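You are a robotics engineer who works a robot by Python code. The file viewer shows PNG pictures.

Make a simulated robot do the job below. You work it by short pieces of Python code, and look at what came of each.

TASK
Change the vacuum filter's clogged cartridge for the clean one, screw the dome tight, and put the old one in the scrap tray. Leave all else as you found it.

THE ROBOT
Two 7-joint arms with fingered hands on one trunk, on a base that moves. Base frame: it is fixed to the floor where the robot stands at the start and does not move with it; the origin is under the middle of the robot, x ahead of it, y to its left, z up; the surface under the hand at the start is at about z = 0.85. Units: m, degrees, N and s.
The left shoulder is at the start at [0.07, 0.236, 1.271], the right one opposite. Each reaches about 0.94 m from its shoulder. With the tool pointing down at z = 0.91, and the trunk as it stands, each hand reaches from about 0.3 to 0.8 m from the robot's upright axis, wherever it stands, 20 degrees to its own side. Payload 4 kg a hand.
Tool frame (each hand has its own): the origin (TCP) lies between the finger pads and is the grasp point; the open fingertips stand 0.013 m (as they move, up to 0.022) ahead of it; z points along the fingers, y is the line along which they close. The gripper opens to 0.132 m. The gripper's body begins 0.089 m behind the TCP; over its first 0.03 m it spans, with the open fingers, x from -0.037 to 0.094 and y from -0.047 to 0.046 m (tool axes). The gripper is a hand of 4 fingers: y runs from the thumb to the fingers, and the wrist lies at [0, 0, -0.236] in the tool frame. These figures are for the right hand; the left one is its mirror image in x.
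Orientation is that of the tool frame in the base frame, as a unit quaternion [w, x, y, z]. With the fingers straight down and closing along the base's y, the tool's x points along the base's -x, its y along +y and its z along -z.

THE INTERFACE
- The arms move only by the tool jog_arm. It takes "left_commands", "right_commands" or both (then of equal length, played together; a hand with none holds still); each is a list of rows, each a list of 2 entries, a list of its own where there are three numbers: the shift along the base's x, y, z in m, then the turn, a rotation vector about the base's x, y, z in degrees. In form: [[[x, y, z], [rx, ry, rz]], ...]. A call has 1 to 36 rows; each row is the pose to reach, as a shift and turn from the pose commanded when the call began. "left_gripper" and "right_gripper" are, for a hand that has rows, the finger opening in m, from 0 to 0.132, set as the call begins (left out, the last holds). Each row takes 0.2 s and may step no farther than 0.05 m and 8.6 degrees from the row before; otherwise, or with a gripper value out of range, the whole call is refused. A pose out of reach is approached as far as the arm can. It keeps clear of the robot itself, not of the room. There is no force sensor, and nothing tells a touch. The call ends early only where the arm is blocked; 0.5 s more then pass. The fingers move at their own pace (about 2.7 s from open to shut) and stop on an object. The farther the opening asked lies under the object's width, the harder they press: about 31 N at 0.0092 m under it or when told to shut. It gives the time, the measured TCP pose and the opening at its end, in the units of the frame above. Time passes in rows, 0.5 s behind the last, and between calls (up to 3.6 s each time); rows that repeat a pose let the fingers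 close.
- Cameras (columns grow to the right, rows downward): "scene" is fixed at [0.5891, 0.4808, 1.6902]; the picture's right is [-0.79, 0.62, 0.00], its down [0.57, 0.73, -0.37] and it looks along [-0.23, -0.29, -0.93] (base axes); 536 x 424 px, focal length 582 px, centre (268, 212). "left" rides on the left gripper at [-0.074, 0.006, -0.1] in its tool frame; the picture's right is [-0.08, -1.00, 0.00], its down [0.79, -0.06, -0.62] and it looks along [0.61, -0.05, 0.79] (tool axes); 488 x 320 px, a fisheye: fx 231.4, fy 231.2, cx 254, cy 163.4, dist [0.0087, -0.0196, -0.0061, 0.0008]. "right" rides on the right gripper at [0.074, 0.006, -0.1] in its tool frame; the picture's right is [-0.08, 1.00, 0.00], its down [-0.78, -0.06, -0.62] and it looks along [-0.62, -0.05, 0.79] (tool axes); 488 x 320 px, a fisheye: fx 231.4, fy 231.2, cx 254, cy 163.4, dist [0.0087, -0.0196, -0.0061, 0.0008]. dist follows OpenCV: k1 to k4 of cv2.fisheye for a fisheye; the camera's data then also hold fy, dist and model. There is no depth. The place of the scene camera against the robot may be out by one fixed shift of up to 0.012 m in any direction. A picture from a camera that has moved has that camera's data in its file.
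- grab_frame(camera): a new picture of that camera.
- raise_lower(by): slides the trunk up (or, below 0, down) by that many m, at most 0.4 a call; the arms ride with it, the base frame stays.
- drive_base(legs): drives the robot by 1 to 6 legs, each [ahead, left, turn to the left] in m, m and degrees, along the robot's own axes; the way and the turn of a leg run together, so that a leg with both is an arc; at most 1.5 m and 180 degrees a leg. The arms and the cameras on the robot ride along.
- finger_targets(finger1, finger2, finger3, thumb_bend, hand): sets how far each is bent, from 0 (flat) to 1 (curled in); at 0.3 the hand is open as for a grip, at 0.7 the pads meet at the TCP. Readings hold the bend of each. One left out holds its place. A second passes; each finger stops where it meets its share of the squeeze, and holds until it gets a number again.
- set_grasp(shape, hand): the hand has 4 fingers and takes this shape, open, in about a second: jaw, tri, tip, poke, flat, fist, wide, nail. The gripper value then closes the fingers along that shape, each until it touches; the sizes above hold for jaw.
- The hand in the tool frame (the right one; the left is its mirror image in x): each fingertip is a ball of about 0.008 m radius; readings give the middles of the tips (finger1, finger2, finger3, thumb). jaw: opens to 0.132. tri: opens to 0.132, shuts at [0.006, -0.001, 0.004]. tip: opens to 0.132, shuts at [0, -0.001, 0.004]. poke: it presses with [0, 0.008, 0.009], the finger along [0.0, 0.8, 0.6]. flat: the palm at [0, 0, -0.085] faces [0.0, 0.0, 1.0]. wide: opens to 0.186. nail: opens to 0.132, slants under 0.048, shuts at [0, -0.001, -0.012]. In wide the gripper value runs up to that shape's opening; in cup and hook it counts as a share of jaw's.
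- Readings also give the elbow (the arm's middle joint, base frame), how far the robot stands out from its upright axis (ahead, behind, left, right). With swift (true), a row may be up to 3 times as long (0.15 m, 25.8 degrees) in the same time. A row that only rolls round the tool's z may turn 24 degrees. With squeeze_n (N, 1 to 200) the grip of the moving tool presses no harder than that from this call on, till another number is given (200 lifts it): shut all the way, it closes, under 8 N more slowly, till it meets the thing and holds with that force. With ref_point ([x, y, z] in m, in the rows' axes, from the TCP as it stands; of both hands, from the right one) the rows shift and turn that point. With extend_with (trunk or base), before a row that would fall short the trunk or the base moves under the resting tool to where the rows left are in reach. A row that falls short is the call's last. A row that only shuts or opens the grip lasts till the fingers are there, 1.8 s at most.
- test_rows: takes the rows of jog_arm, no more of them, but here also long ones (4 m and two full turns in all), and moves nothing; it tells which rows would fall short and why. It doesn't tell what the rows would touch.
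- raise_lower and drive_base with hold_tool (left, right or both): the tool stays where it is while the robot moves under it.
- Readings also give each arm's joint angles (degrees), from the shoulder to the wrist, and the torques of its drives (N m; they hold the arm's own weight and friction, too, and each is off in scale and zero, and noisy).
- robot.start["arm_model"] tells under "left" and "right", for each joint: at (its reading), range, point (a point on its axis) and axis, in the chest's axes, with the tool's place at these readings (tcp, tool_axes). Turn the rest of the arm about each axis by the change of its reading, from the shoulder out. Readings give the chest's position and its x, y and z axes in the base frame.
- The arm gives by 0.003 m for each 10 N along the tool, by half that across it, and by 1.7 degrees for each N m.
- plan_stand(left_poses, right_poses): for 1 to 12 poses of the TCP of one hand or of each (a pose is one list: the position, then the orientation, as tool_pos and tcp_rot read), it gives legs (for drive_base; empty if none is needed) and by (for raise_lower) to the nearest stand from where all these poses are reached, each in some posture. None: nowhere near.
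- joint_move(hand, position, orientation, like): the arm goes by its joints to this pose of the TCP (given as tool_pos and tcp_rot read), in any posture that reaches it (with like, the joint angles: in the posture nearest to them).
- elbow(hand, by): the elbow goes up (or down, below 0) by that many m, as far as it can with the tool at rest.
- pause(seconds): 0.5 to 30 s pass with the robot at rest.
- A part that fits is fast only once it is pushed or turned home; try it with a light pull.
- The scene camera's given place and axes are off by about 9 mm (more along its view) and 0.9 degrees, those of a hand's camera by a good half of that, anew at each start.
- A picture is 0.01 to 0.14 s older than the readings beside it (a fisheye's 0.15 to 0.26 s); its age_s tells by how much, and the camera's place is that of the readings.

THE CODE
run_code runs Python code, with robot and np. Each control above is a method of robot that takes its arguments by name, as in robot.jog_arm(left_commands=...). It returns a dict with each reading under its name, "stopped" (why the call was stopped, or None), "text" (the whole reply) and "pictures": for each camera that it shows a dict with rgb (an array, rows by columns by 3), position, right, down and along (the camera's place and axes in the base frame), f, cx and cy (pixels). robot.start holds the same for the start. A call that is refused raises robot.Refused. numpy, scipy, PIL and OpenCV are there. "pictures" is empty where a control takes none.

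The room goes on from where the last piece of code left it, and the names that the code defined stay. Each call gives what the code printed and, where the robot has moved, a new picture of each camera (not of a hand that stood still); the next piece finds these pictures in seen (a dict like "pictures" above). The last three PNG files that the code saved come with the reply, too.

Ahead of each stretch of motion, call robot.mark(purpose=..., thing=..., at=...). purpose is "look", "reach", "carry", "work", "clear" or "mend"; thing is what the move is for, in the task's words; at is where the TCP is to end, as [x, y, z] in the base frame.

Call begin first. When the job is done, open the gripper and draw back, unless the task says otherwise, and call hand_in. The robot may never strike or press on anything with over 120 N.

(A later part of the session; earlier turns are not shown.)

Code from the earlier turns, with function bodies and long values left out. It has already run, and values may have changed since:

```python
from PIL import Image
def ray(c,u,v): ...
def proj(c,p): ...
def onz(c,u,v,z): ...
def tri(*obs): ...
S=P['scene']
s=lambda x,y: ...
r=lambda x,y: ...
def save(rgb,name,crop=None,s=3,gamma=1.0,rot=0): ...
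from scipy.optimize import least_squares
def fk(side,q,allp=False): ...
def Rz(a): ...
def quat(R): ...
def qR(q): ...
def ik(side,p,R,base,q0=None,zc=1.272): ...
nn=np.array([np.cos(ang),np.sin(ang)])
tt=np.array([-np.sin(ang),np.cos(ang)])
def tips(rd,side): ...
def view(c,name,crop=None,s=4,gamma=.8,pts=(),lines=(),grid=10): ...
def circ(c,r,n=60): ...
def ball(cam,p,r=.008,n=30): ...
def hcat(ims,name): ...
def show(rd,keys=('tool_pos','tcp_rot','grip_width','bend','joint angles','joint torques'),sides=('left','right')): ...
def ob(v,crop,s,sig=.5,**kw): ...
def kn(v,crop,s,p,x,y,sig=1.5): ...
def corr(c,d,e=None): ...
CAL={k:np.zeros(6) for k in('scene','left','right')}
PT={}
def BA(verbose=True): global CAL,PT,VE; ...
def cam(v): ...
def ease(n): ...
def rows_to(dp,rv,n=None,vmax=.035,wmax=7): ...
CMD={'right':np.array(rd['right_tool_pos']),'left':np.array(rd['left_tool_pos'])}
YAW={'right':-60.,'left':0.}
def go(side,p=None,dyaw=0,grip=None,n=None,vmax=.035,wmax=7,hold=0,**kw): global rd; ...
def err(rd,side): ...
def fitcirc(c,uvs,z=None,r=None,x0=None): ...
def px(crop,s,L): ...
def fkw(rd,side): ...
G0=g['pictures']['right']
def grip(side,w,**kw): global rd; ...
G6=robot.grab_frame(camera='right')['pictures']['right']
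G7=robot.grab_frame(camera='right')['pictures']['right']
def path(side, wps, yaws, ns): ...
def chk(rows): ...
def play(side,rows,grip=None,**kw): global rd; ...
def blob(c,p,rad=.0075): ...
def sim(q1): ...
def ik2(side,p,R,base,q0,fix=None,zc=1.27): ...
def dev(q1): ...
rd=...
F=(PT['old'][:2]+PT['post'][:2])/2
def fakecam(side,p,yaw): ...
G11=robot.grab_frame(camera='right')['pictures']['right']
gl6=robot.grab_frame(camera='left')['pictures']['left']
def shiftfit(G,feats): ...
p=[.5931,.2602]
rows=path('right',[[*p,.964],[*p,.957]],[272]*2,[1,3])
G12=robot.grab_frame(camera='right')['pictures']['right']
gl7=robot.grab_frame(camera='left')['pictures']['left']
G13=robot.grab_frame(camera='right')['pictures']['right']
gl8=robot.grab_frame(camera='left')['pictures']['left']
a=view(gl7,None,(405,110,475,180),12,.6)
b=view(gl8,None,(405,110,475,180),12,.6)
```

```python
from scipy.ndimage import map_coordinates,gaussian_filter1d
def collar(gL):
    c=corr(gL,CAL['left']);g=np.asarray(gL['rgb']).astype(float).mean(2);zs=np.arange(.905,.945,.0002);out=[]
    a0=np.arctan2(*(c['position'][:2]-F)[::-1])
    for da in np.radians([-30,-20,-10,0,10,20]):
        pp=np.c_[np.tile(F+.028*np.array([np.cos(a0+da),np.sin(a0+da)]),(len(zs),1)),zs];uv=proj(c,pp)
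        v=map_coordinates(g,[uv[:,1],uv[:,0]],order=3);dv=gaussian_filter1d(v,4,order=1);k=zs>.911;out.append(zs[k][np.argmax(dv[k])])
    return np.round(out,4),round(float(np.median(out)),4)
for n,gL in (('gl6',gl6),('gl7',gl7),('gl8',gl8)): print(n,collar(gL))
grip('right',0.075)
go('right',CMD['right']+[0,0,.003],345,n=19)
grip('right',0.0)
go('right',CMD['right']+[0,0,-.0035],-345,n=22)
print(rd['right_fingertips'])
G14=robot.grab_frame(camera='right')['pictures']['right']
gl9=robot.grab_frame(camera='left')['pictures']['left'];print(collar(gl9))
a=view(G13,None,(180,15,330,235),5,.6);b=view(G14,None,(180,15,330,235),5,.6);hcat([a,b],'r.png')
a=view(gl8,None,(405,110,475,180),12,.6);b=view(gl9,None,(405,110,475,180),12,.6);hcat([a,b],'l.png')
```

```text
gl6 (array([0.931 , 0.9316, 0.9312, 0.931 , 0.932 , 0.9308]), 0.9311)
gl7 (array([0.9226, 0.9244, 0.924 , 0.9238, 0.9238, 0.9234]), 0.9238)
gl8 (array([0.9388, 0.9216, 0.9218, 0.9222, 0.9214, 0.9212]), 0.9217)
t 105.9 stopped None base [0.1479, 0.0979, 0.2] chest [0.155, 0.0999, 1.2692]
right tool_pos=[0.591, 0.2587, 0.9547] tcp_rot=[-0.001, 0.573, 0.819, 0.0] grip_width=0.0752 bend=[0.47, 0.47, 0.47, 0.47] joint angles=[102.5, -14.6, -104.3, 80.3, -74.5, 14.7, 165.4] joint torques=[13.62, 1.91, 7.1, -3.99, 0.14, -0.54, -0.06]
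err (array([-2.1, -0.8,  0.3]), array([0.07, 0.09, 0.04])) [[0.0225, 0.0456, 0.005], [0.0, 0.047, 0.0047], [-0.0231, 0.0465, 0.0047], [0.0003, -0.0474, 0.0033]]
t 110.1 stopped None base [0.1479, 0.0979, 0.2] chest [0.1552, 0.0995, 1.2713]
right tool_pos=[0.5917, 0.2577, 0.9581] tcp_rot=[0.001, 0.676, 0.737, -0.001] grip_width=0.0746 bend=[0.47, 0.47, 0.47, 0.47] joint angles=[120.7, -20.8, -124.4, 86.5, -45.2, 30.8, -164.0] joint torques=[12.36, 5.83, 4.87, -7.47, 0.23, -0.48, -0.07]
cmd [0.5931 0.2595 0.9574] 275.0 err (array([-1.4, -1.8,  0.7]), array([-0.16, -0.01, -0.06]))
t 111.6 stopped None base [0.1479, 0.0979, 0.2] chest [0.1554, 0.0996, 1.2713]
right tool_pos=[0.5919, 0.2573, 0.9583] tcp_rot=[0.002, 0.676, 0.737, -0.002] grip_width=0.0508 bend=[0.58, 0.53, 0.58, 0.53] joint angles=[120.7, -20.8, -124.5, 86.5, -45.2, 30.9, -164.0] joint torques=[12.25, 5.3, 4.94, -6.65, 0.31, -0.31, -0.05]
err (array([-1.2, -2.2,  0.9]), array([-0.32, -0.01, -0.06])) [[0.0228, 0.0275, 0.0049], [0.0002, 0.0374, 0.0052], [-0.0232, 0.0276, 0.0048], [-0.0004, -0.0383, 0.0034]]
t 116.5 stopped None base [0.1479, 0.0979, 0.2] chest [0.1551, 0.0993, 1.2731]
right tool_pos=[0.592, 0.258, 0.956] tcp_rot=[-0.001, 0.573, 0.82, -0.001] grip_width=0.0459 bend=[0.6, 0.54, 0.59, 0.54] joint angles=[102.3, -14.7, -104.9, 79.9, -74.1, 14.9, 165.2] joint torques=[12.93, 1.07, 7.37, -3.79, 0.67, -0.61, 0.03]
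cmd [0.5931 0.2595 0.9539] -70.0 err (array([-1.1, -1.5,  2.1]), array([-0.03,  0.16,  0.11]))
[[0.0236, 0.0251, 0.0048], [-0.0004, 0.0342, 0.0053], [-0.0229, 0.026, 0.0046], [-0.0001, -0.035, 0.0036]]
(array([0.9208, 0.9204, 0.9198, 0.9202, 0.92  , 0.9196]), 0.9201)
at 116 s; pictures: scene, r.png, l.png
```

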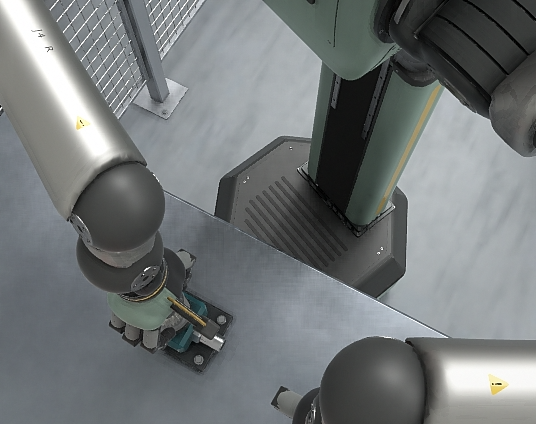

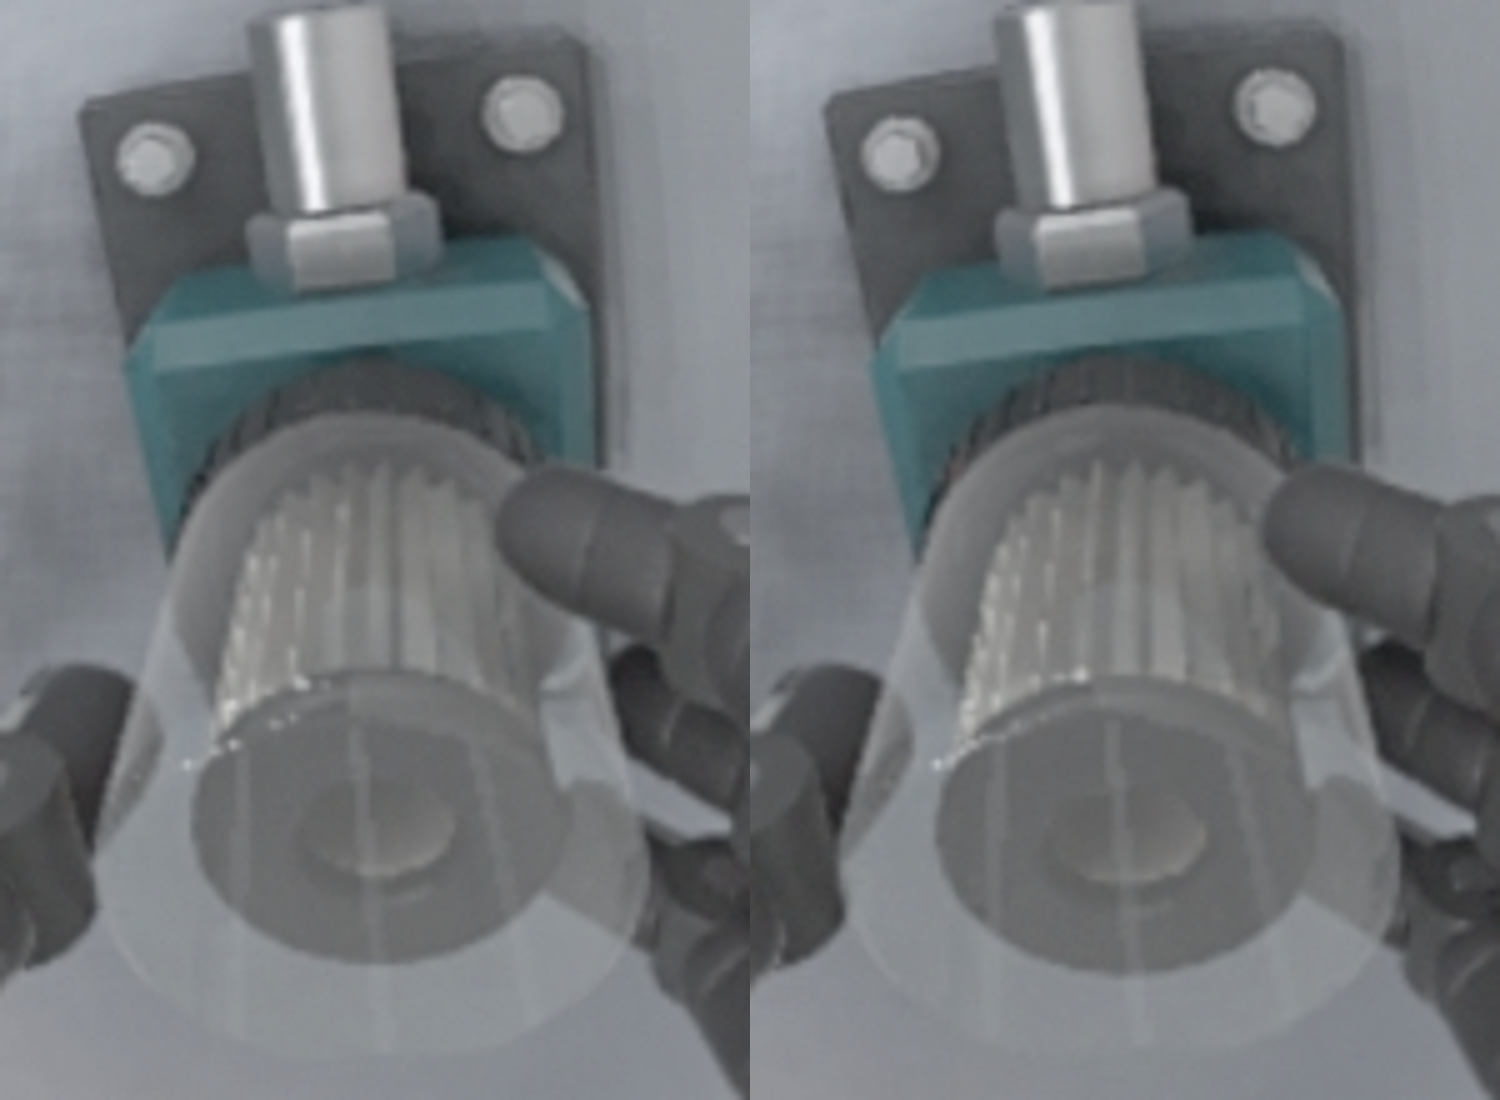

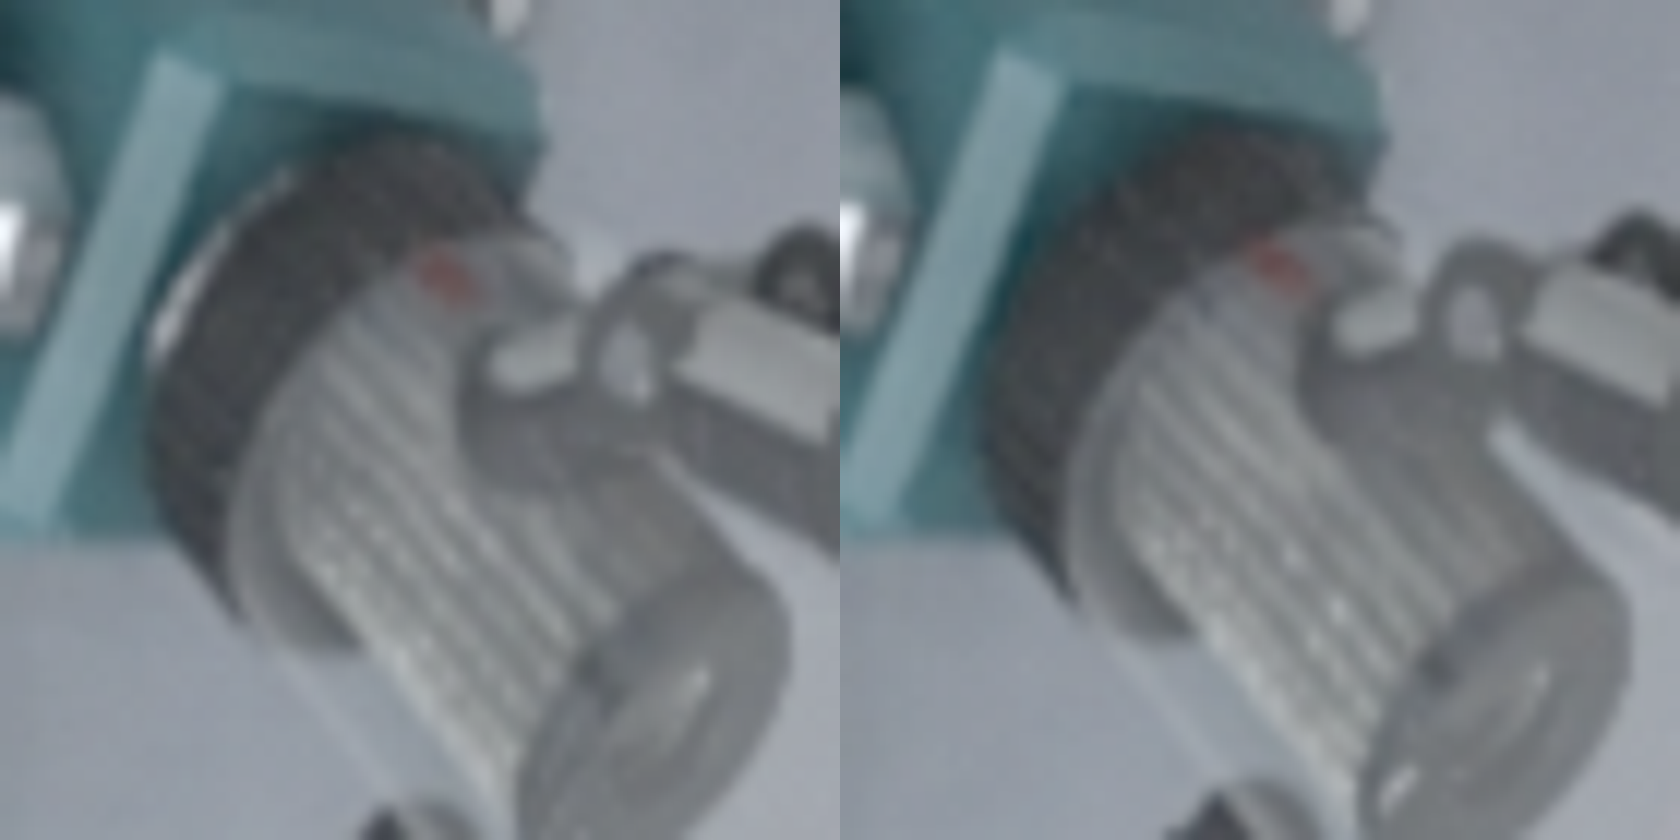

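```python
grip('right',0.075)
go('right',CMD['right']+[0,0,.0005],345,n=19)
grip('right',0.0)
steps=[8,14]+[18]*15+[14,11,9,7,6,6];print(sum(steps))
a=np.cumsum(steps);rows=[[[0,0,-.0022*x/345],[0,0,-float(x)]] for x in a]
play('right',rows)
print(rd['right_fingertips'])
G15=robot.grab_frame(camera='right')['pictures']['right']
gl10=robot.grab_frame(camera='left')['pictures']['left'];print(collar(gl10))
a=view(G0,None,(180,15,330,235),5,.6);b=view(G15,None,(180,15,330,235),5,.6);hcat([a,b],'r.png')
a=view(gl9,None,(405,110,475,180),12,.6);b=view(gl10,None,(405,110,475,180),12,.6);hcat([a,b],'l.png')
```

```text
t 117.9 stopped None base [0.1479, 0.0979, 0.2] chest [0.1558, 0.101, 1.2727]
right tool_pos=[0.592, 0.2583, 0.9536] tcp_rot=[-0.002, 0.573, 0.82, -0.001] grip_width=0.0751 bend=[0.48, 0.47, 0.47, 0.48] joint angles=[102.2, -14.7, -104.9, 79.9, -74.1, 14.8, 165.1] joint torques=[13.1, 1.6, 7.49, -3.76, 0.33, -0.47, -0.03]
err (array([-1.1, -1.2, -0.3]), array([0.04, 0.25, 0.11])) [[0.0236, 0.045, 0.0052], [-0.0009, 0.0463, 0.005], [-0.0228, 0.0455, 0.0052], [0.0004, -0.0487, 0.0037]]
t 122.2 stopped None base [0.1479, 0.0979, 0.2] chest [0.1555, 0.1009, 1.2694]
right tool_pos=[0.5921, 0.2573, 0.9545] tcp_rot=[-0.001, 0.673, 0.739, -0.001] grip_width=0.0748 bend=[0.48, 0.47, 0.47, 0.47] joint angles=[119.6, -20.4, -123.6, 86.3, -46.7, 30.1, -165.1] joint torques=[12.21, 6.42, 4.91, -6.82, 0.26, -0.51, 0.07]
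cmd [0.5931 0.2595 0.9544] 275.0 err (array([-1. , -2.2,  0.1]), array([-0.01,  0.16,  0.35]))
t 123.7 stopped None base [0.1479, 0.0979, 0.2] chest [0.1556, 0.101, 1.2694]
right tool_pos=[0.5925, 0.2575, 0.9546] tcp_rot=[0.001, 0.675, 0.738, -0.001] grip_width=0.0504 bend=[0.58, 0.52, 0.58, 0.53] joint angles=[119.5, -20.3, -123.6, 86.2, -46.7, 30.1, -165.0] joint torques=[12.42, 5.18, 5.16, -6.54, 0.27, -0.23, -0.04]
err (array([-0.6, -2. ,  0.2]), array([-0.16, -0.01,  0.11])) [[0.0231, 0.0277, 0.0053], [0.0001, 0.0382, 0.0049], [-0.023, 0.0279, 0.0058], [-0.0004, -0.0366, 0.0034]]
345
t 128.7 stopped None base [0.1479, 0.0979, 0.2] chest [0.1555, 0.0997, 1.2702]
right tool_pos=[0.5916, 0.2568, 0.9526] tcp_rot=[0.0, 0.574, 0.819, -0.002] grip_width=0.0455 bend=[0.6, 0.54, 0.59, 0.55] joint angles=[101.7, -14.8, -104.1, 79.6, -75.2, 14.2, 164.9] joint torques=[13.19, 0.99, 8.71, -3.36, 0.82, -0.47, 0.01]
cmd [0.5931 0.2595 0.9522] -70.0 err (array([-1.5, -2.7,  0.4]), array([-0.19,  0.13, -0.05]))
[[0.0229, 0.0247, 0.0049], [0.0004, 0.0349, 0.0055], [-0.0229, 0.0258, 0.0041], [-0.0006, -0.0345, 0.0031]]
(array([0.933 , 0.9182, 0.9182, 0.918 , 0.9176, 0.9174]), 0.9181)
at 129 s; pictures: scene, r.png, l.png
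```

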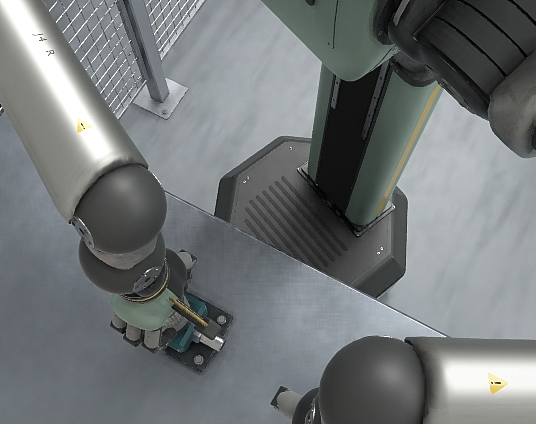

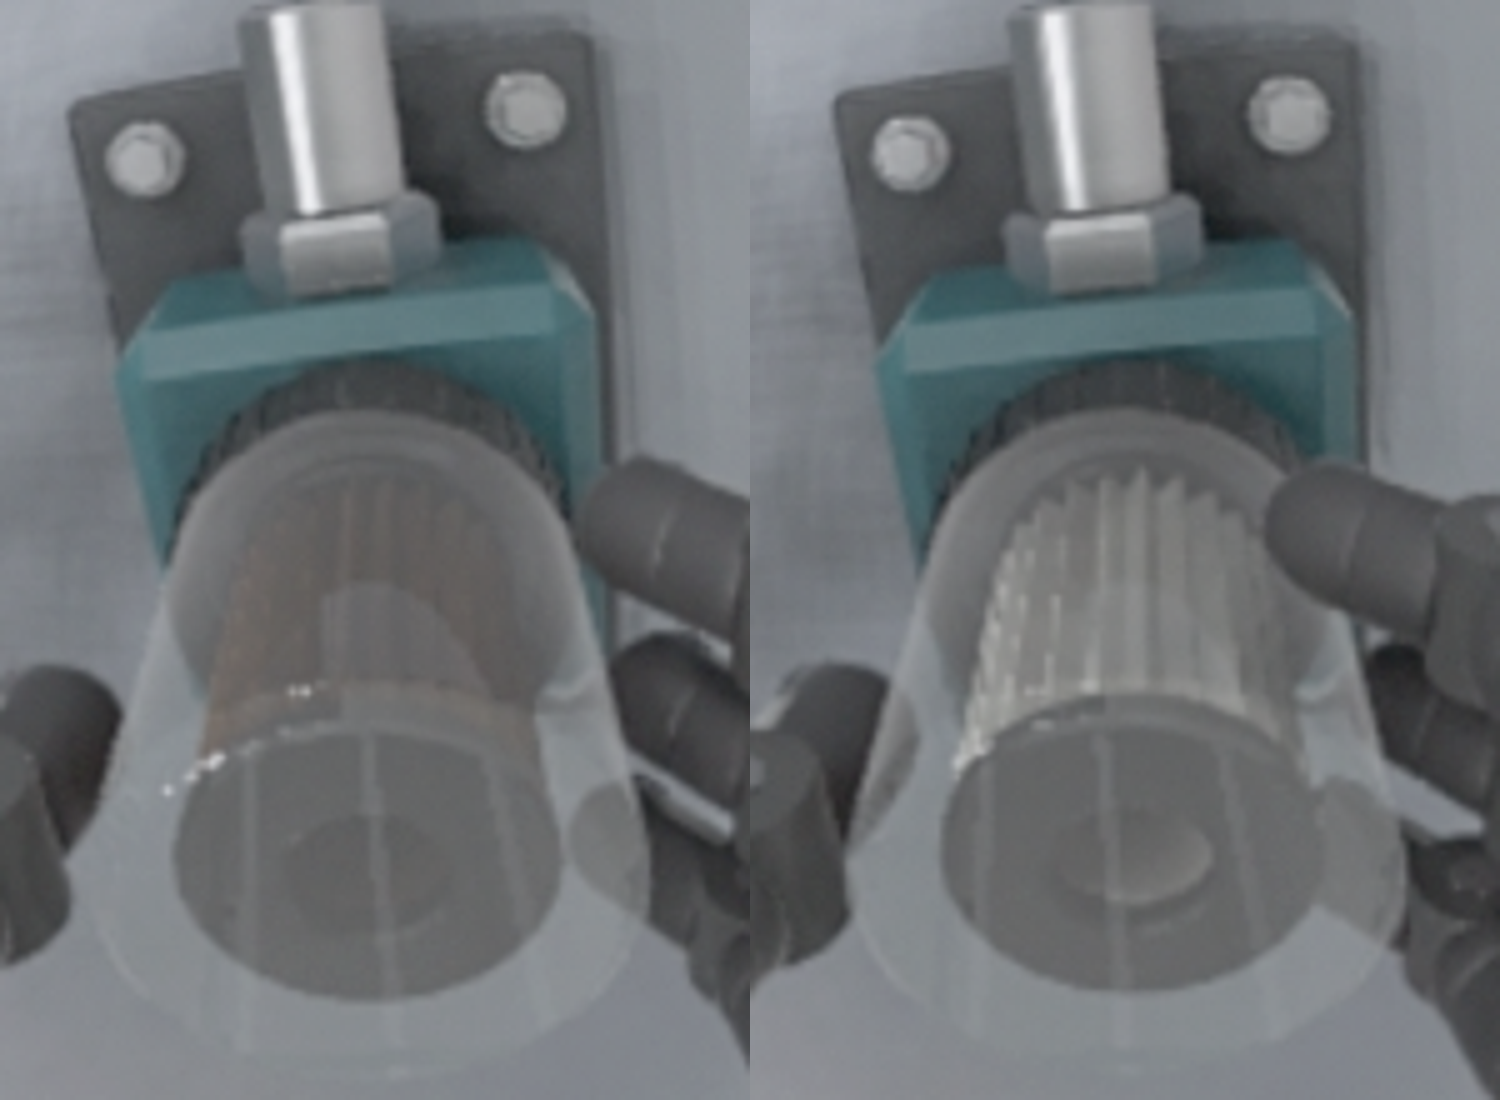

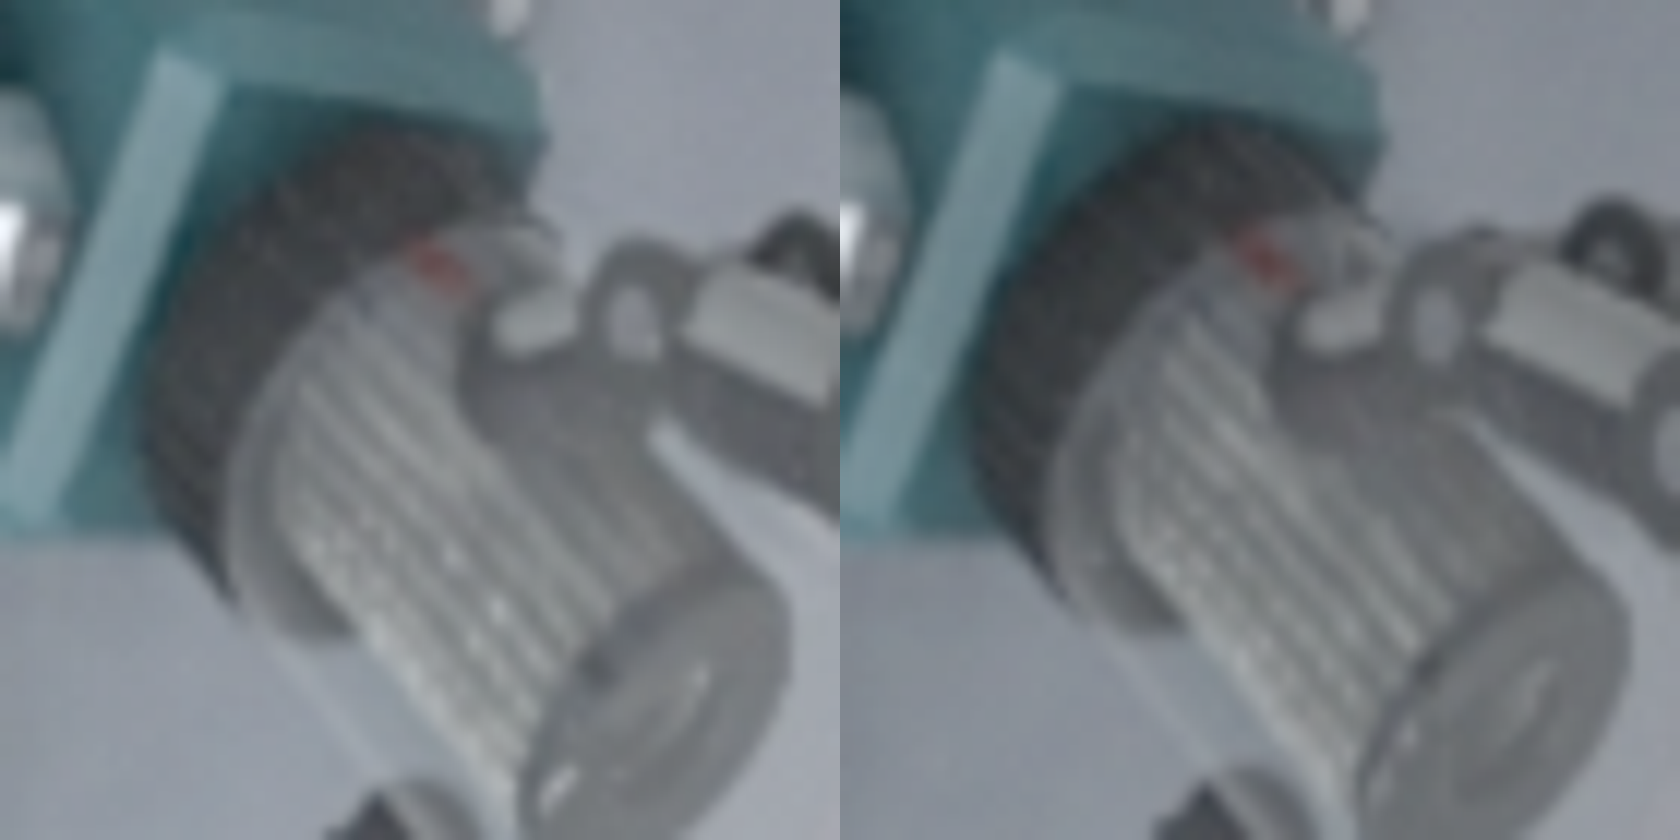

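```python
grip('right',0.075)
go('right',CMD['right']+[0,0,-.0005],240,n=14)
grip('right',0.0)
turned=0;HIST=[]
def step(a,n):
    global turned,rd
    rows=[[[0,0,-.002*a/360*(i+1)/n],[0,0,-a*(i+1)/n]] for i in range(n)]
    rd=robot.jog_arm(right_commands=rows);CMD['right']=CMD['right']+np.array(rows[-1][0]);YAW['right']-=a;turned+=a
    e=err(rd,'right');tq=rd['right_joint torques'][6];HIST.append((turned,tq,e[1][2]))
    print(turned,'tq7',tq,'err',e,'stopped',rd['stopped'],'bend',rd['right_bend'],'j7',rd['right_joint angles'][6]);return tq
tq=step(45,7)
while tq<0.35 and turned<200 and not rd['stopped']: tq=step(25,4)
G16=robot.grab_frame(camera='right')['pictures']['right'];print(rd['right_fingertips'])
gl11=robot.grab_frame(camera='left')['pictures']['left'];print(collar(gl11))
```

```text
t 130.4 stopped None base [0.1479, 0.0979, 0.2] chest [0.1563, 0.0989, 1.27]
right tool_pos=[0.5923, 0.2591, 0.9533] tcp_rot=[-0.001, 0.573, 0.819, -0.003] grip_width=0.0758 bend=[0.47, 0.47, 0.47, 0.47] joint angles=[101.7, -14.9, -104.1, 79.4, -75.2, 14.3, 164.7] joint torques=[13.04, 2.31, 7.27, -3.03, 0.28, -0.5, 0.05]
err (array([-0.8, -0.4,  1.1]), array([-0.22,  0.29,  0.04])) [[0.0223, 0.0452, 0.0054], [0.0004, 0.0453, 0.0048], [-0.0234, 0.0449, 0.0049], [0.0001, -0.0467, 0.0025]]
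t 133.6 stopped None base [0.1479, 0.0979, 0.2] chest [0.1572, 0.0997, 1.2705]
right tool_pos=[0.591, 0.2581, 0.954] tcp_rot=[0.002, 0.996, -0.085, -0.001] grip_width=0.0757 bend=[0.47, 0.47, 0.47, 0.47] joint angles=[114.8, -18.5, -118.9, 84.5, -54.8, 26.7, -64.7] joint torques=[12.94, 4.63, 5.57, -5.35, 0.19, -0.39, 0.0]
cmd [0.5931 0.2595 0.9517] 170.0 err (array([-2.1, -1.4,  2.3]), array([-0.22,  0.13,  0.24]))
t 135.1 stopped None base [0.1479, 0.0979, 0.2] chest [0.1571, 0.0998, 1.2705]
right tool_pos=[0.591, 0.2576, 0.954] tcp_rot=[0.002, 0.996, -0.088, -0.001] grip_width=0.0508 bend=[0.57, 0.53, 0.58, 0.53] joint angles=[114.8, -18.5, -118.9, 84.6, -54.9, 26.7, -64.5] joint torques=[13.43, 5.48, 5.66, -5.7, 0.49, -0.66, -0.02]
err (array([-2.1, -1.9,  2.3]), array([-0.22,  0.13, -0.1 ])) [[0.0228, 0.0289, 0.0062], [-0.0003, 0.0364, 0.0052], [-0.0227, 0.0271, 0.0052], [-0.0002, -0.0385, 0.0043]]
45 tq7 0.31 err (array([-0.9, -1. ,  1. ]), array([-0.46, -0.15,  0.23])) stopped None bend [0.59, 0.54, 0.6, 0.54] j7 -25.3
70 tq7 1.65 err (array([-0.9, -0.8,  1. ]), array([-0.15, -0.18,  2.18])) stopped None bend [0.6, 0.54, 0.6, 0.54] j7 -4.6
[[0.0231, 0.0254, 0.0055], [-0.0008, 0.0338, 0.0043], [-0.0231, 0.0249, 0.0052], [0.0007, -0.034, 0.0027]]
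(array([0.9258, 0.9166, 0.9166, 0.9166, 0.917 , 0.9164]), 0.9166)
at 138 s; pictures: scene, right
```

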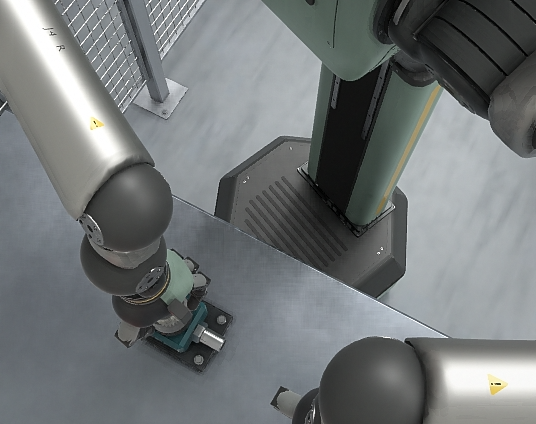

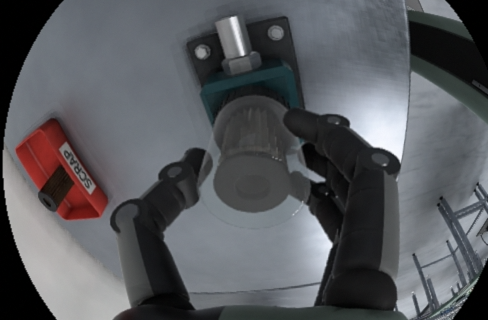

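```python
step(8,3)
G17=robot.grab_frame(camera='right')['pictures']['right'];print(rd['right_fingertips'])
gl12=robot.grab_frame(camera='left')['pictures']['left'];print(collar(gl12))
def stretch(c,crop,s):
    a=np.asarray(c['rgb']).astype(float)[crop[1]:crop[3],crop[0]:crop[2]].mean(2);lo,hi=np.percentile(a,[1,70])
    return Image.fromarray((np.clip((a-lo)/(hi-lo),0,1)*255).astype(np.uint8)).resize((a.shape[1]*s,a.shape[0]*s),Image.BICUBIC).convert('RGB')
hcat([stretch(G16,(205,75,305,135),9),stretch(G17,(205,75,305,135),9)],'r.png')
hcat([stretch(gl11,(410,115,460,165),16),stretch(gl12,(410,115,460,165),16)],'l.png')
```

```text
78 tq7 0.84 err (array([ 0.7, -5.1,  0.5]), array([-0.57, -0.09,  2.21])) stopped None bend [0.61, 0.54, 0.59, 0.54] j7 2.3
[[0.0232, 0.0225, 0.0049], [0.0003, 0.0356, 0.0053], [-0.0235, 0.0273, 0.0056], [-0.0006, -0.0349, 0.003]]
(array([0.9262, 0.9176, 0.9172, 0.9172, 0.9176, 0.917 ]), 0.9174)
at 139 s; pictures: scene, right, r.png, l.png
```

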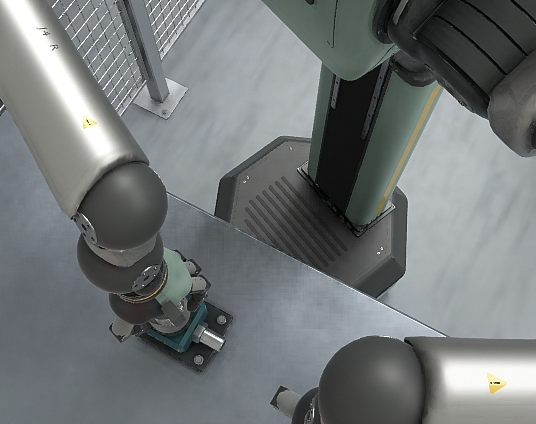

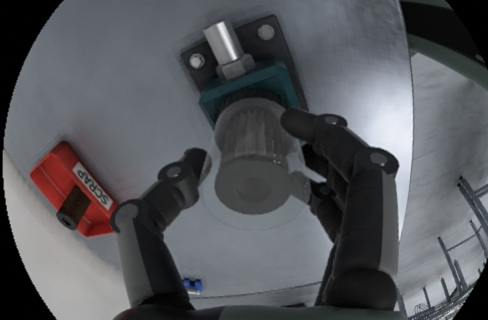

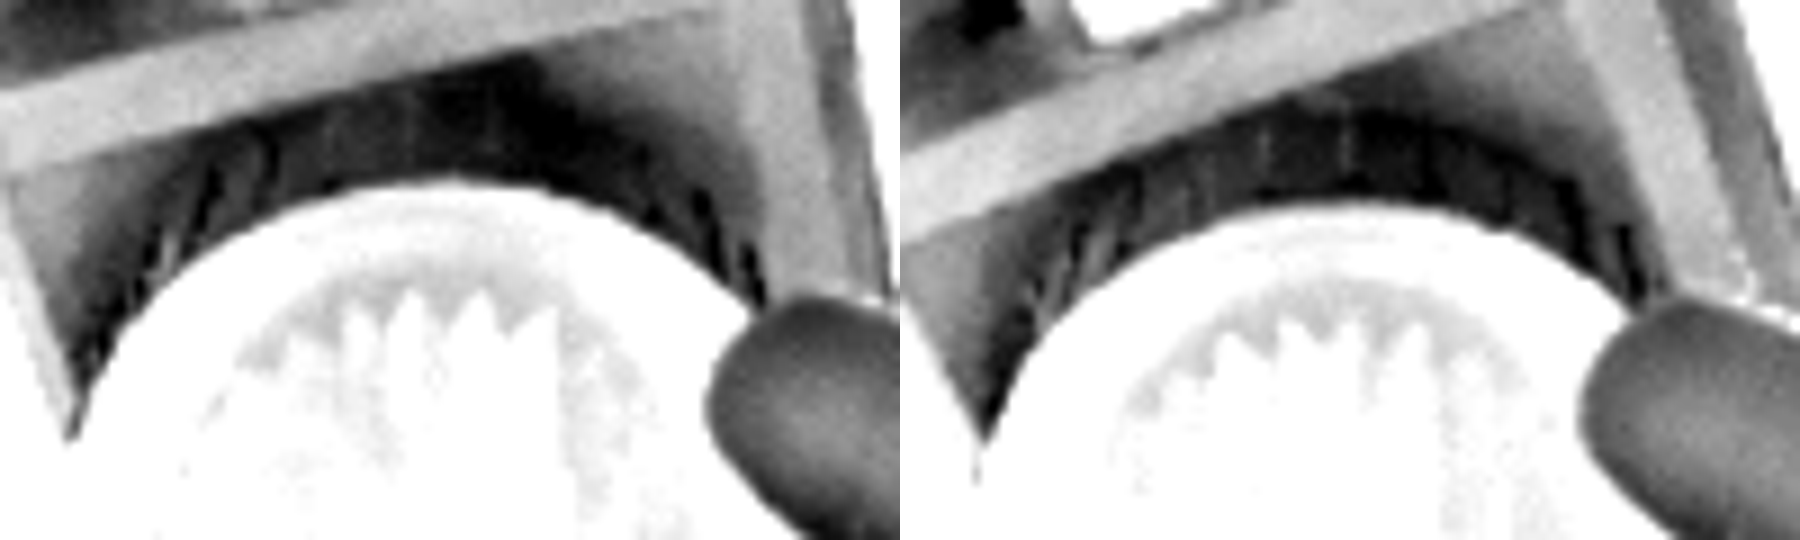

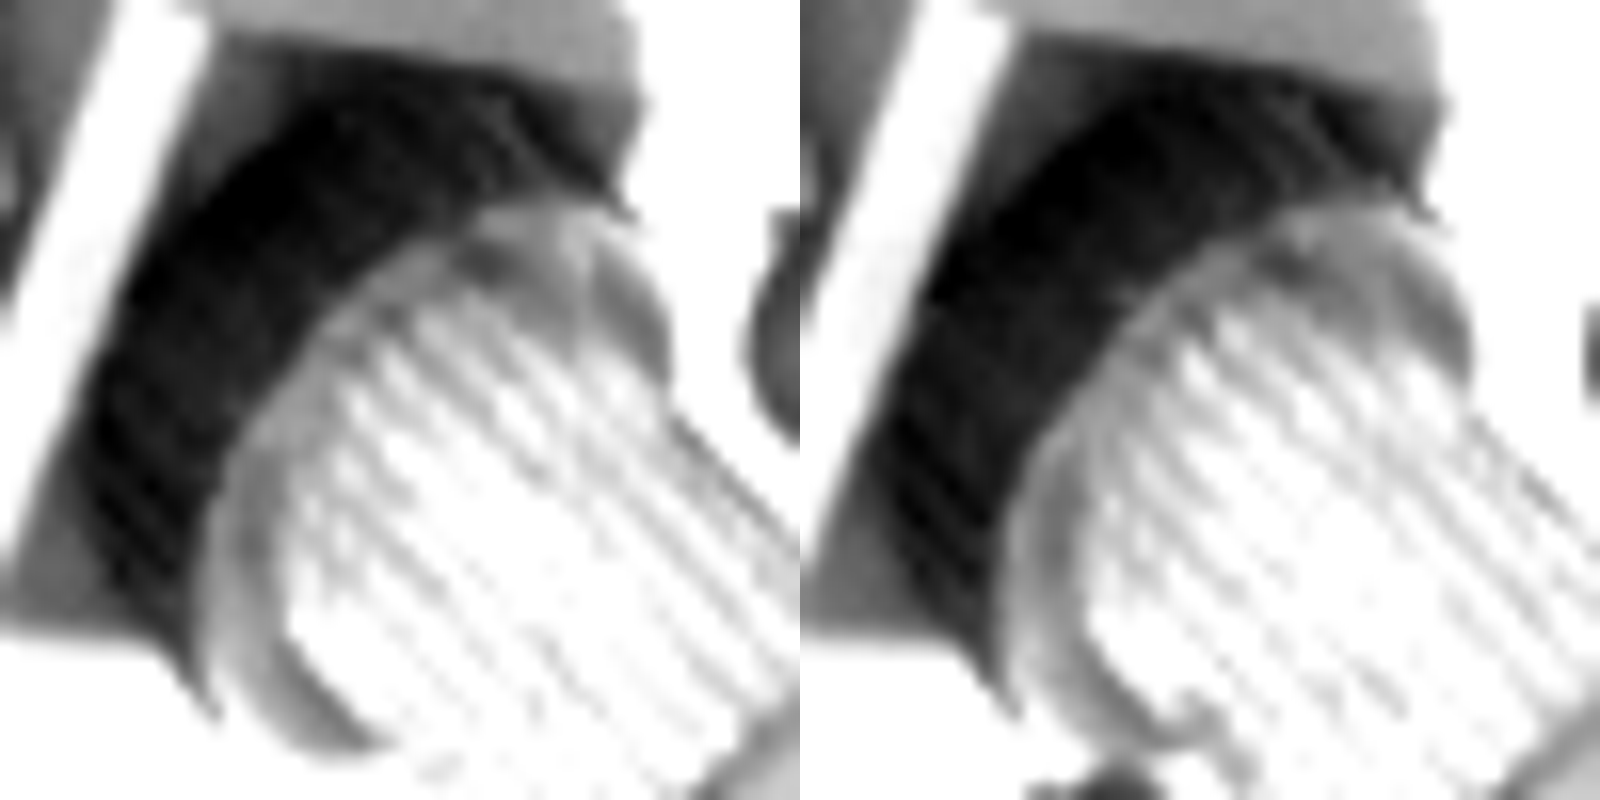

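```python
end=np.array([.62,.06,1.05])
robot.mark(purpose='clear',thing='dome',at=end.tolist())
grip('right',0.078)
p=CMD['right'][:2];y=YAW['right'];d=(end[:2]-p)/np.linalg.norm(end[:2]-p)
rows=path('right',[[*p,.965],[*p,1.005],[*(p+d*.01),1.025],[*(p+d*.035),1.04],[*(end[:2]-d*.02),1.049],end],[y]*6,[1,2,1,1,4,1]);chk(rows)
t=robot.test_rows(right_commands=rows)['text'];print(t)
if t.startswith('every'): play('right',rows,grip=.11)
Sf=robot.grab_frame(camera='scene')['pictures']['scene'];gl13=robot.grab_frame(camera='left')['pictures']['left'];Gf=robot.grab_frame(camera='right')['pictures']['right']
print(collar(gl13))
hcat([view(S,None,(115,265,240,380),7,.7),view(Sf,None,(115,265,240,380),7,.7)],'s.png')
cl=corr(gl13,CAL['left'])
hcat([view(gl13,None,(365,80,488,210),7,.7),view(G17,None,(20,130,130,250),7,.7)],'l.png')
view(Gf,'r.png',None,3,.7)
```

```text
t 140.5 stopped None base [0.1479, 0.098, 0.2] chest [0.1557, 0.1, 1.27]
right tool_pos=[0.5914, 0.2579, 0.9515] tcp_rot=[0.0, 0.72, -0.694, 0.002] grip_width=0.0791 bend=[0.46, 0.46, 0.46, 0.46] joint angles=[103.9, -15.3, -107.1, 80.7, -71.6, 16.2, 4.7] joint torques=[13.75, 1.58, 6.65, -4.22, 0.25, -0.38, -0.08]
err (array([-1.7, -1.6,  0.2]), array([-0.16, -0.16,  0.11])) [[0.0224, 0.0471, 0.005], [0.0, 0.0481, 0.0046], [-0.0232, 0.0462, 0.0054], [0.0008, -0.0486, 0.0023]]
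10 rows, max step 0.0366 0.0
every row is in reach
right fingertips at the last pose, as now bent (base frame): [[0.573, 0.034, 1.046], [0.571, 0.056, 1.046], [0.571, 0.08, 1.046], [0.668, 0.06, 1.048]]
t 143.0 stopped None base [0.1479, 0.0979, 0.2] chest [0.1551, 0.0976, 1.2737]
right tool_pos=[0.6191, 0.0584, 1.0504] tcp_rot=[-0.001, 0.72, -0.694, 0.001] grip_width=0.1075 bend=[0.37, 0.37, 0.37, 0.38] joint angles=[119.4, 16.8, -109.2, 108.8, -71.3, 23.0, -1.0] joint torques=[13.0, -0.51, 6.51, -4.97, 0.13, -0.38, -0.01]
cmd [0.62 0.06 1.05] 92.0 err (array([-0.9, -1.6,  0.4]), array([ 0.  , -0.16,  0.11]))
(array([0.9148, 0.9164, 0.9312, 0.9162, 0.9164, 0.942 ]), 0.9164)
at 143 s; pictures: scene, right, s.png, l.png, r.png
```

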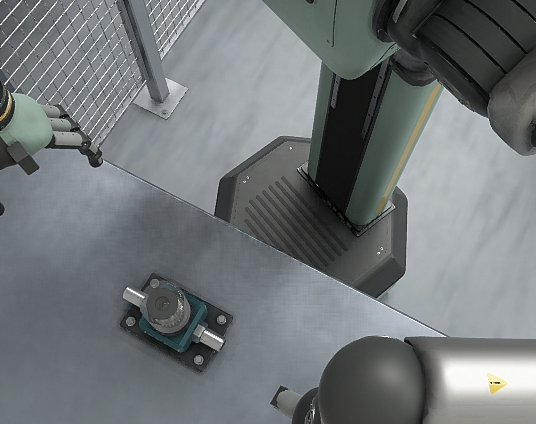

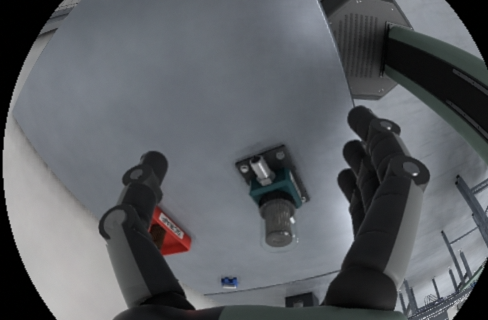

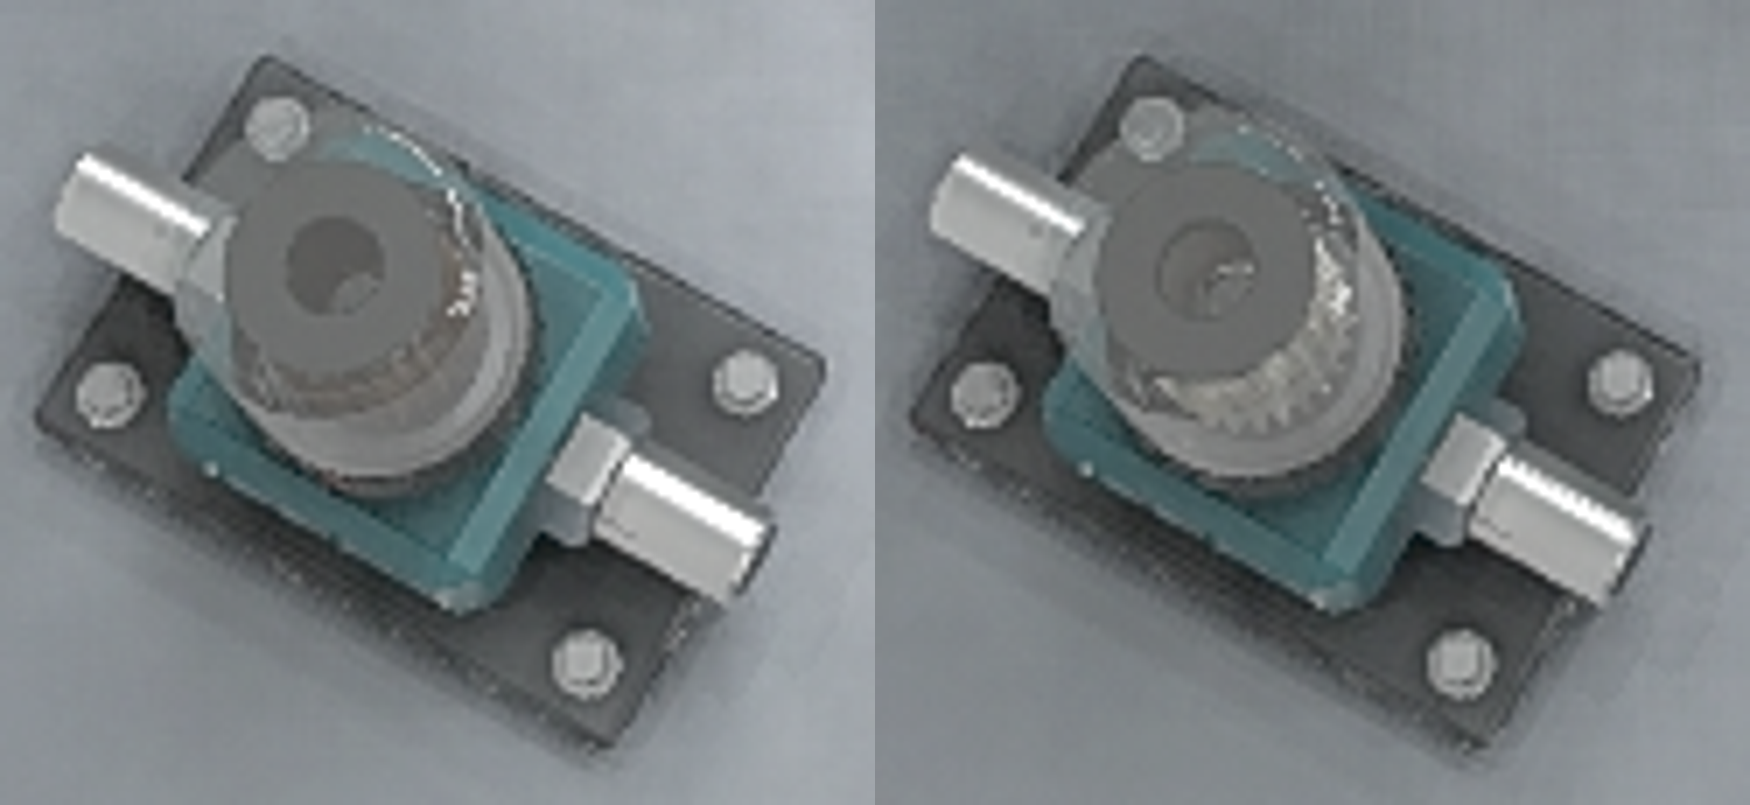

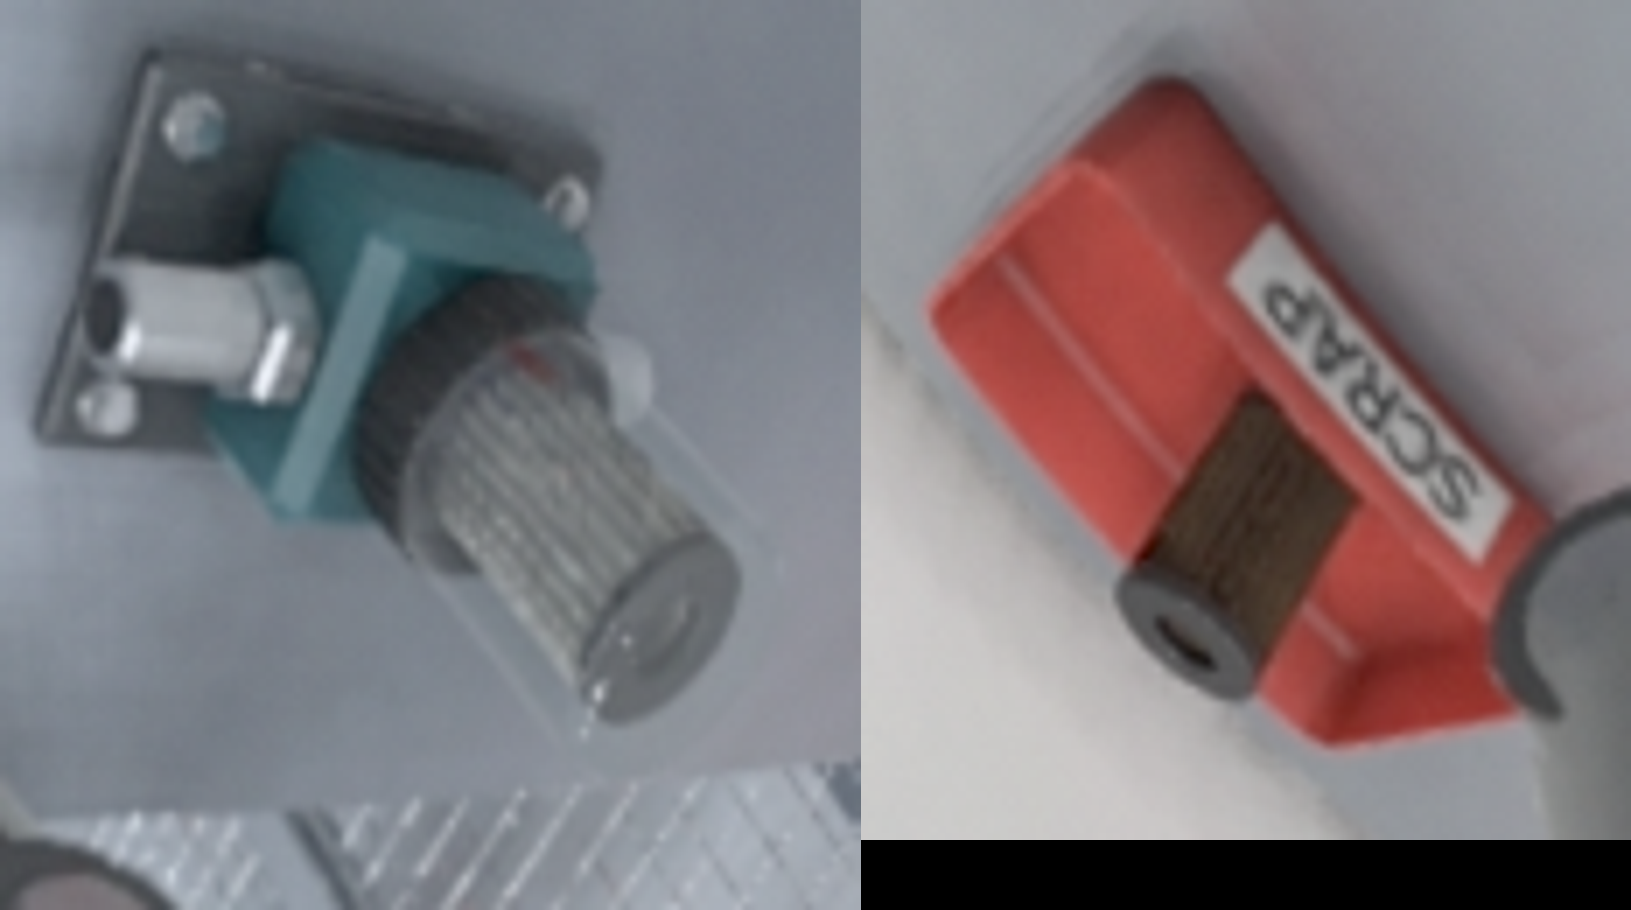

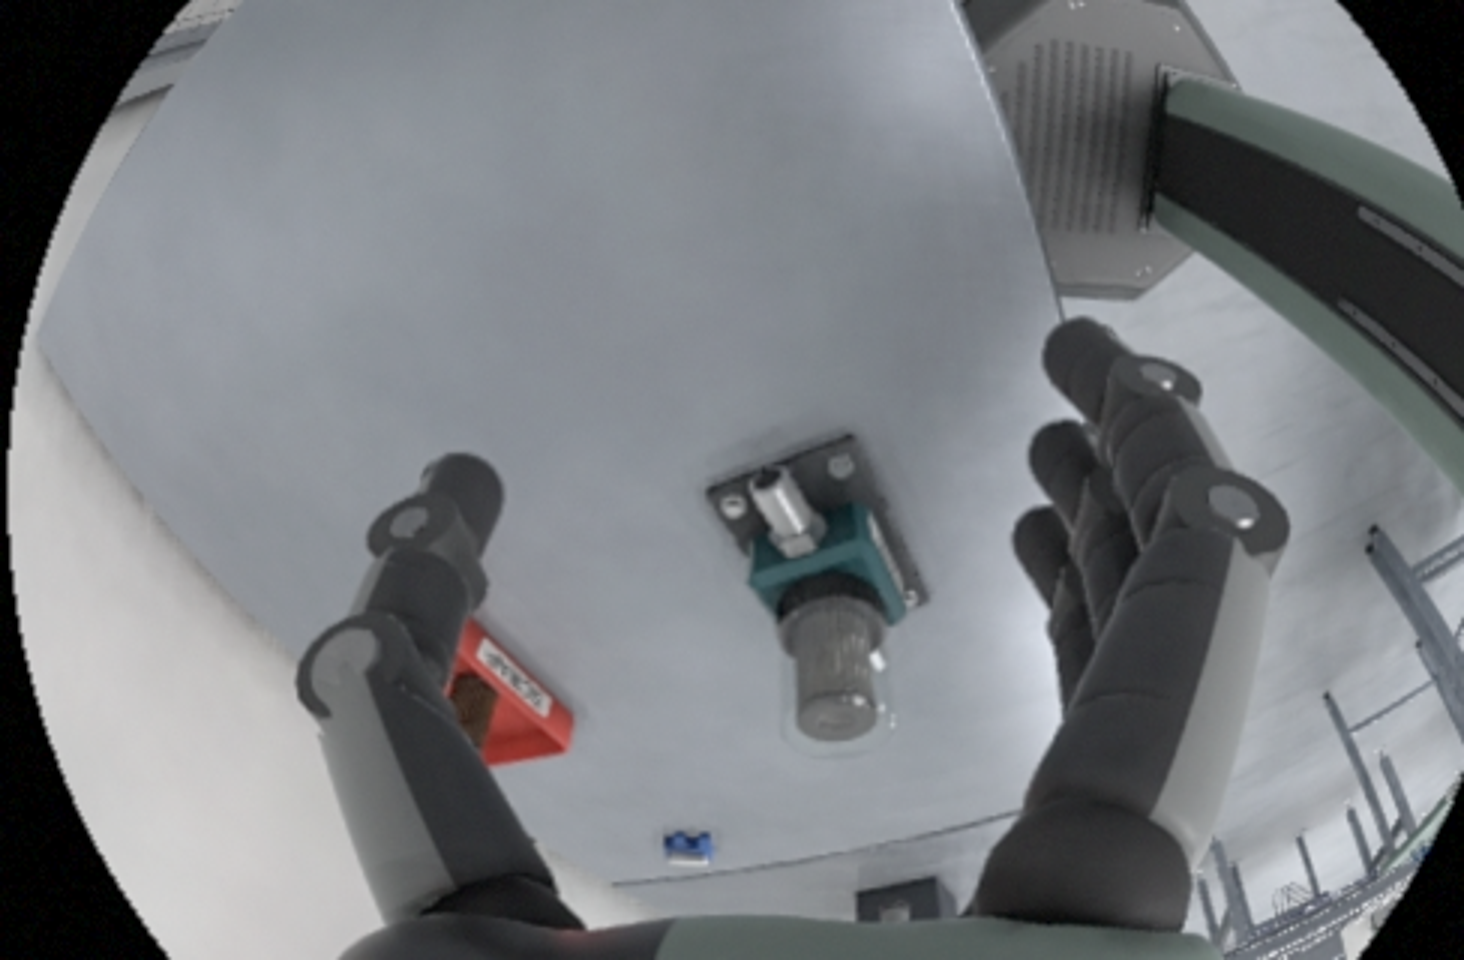

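Request:
hand_in()

```text
Handed in.
```

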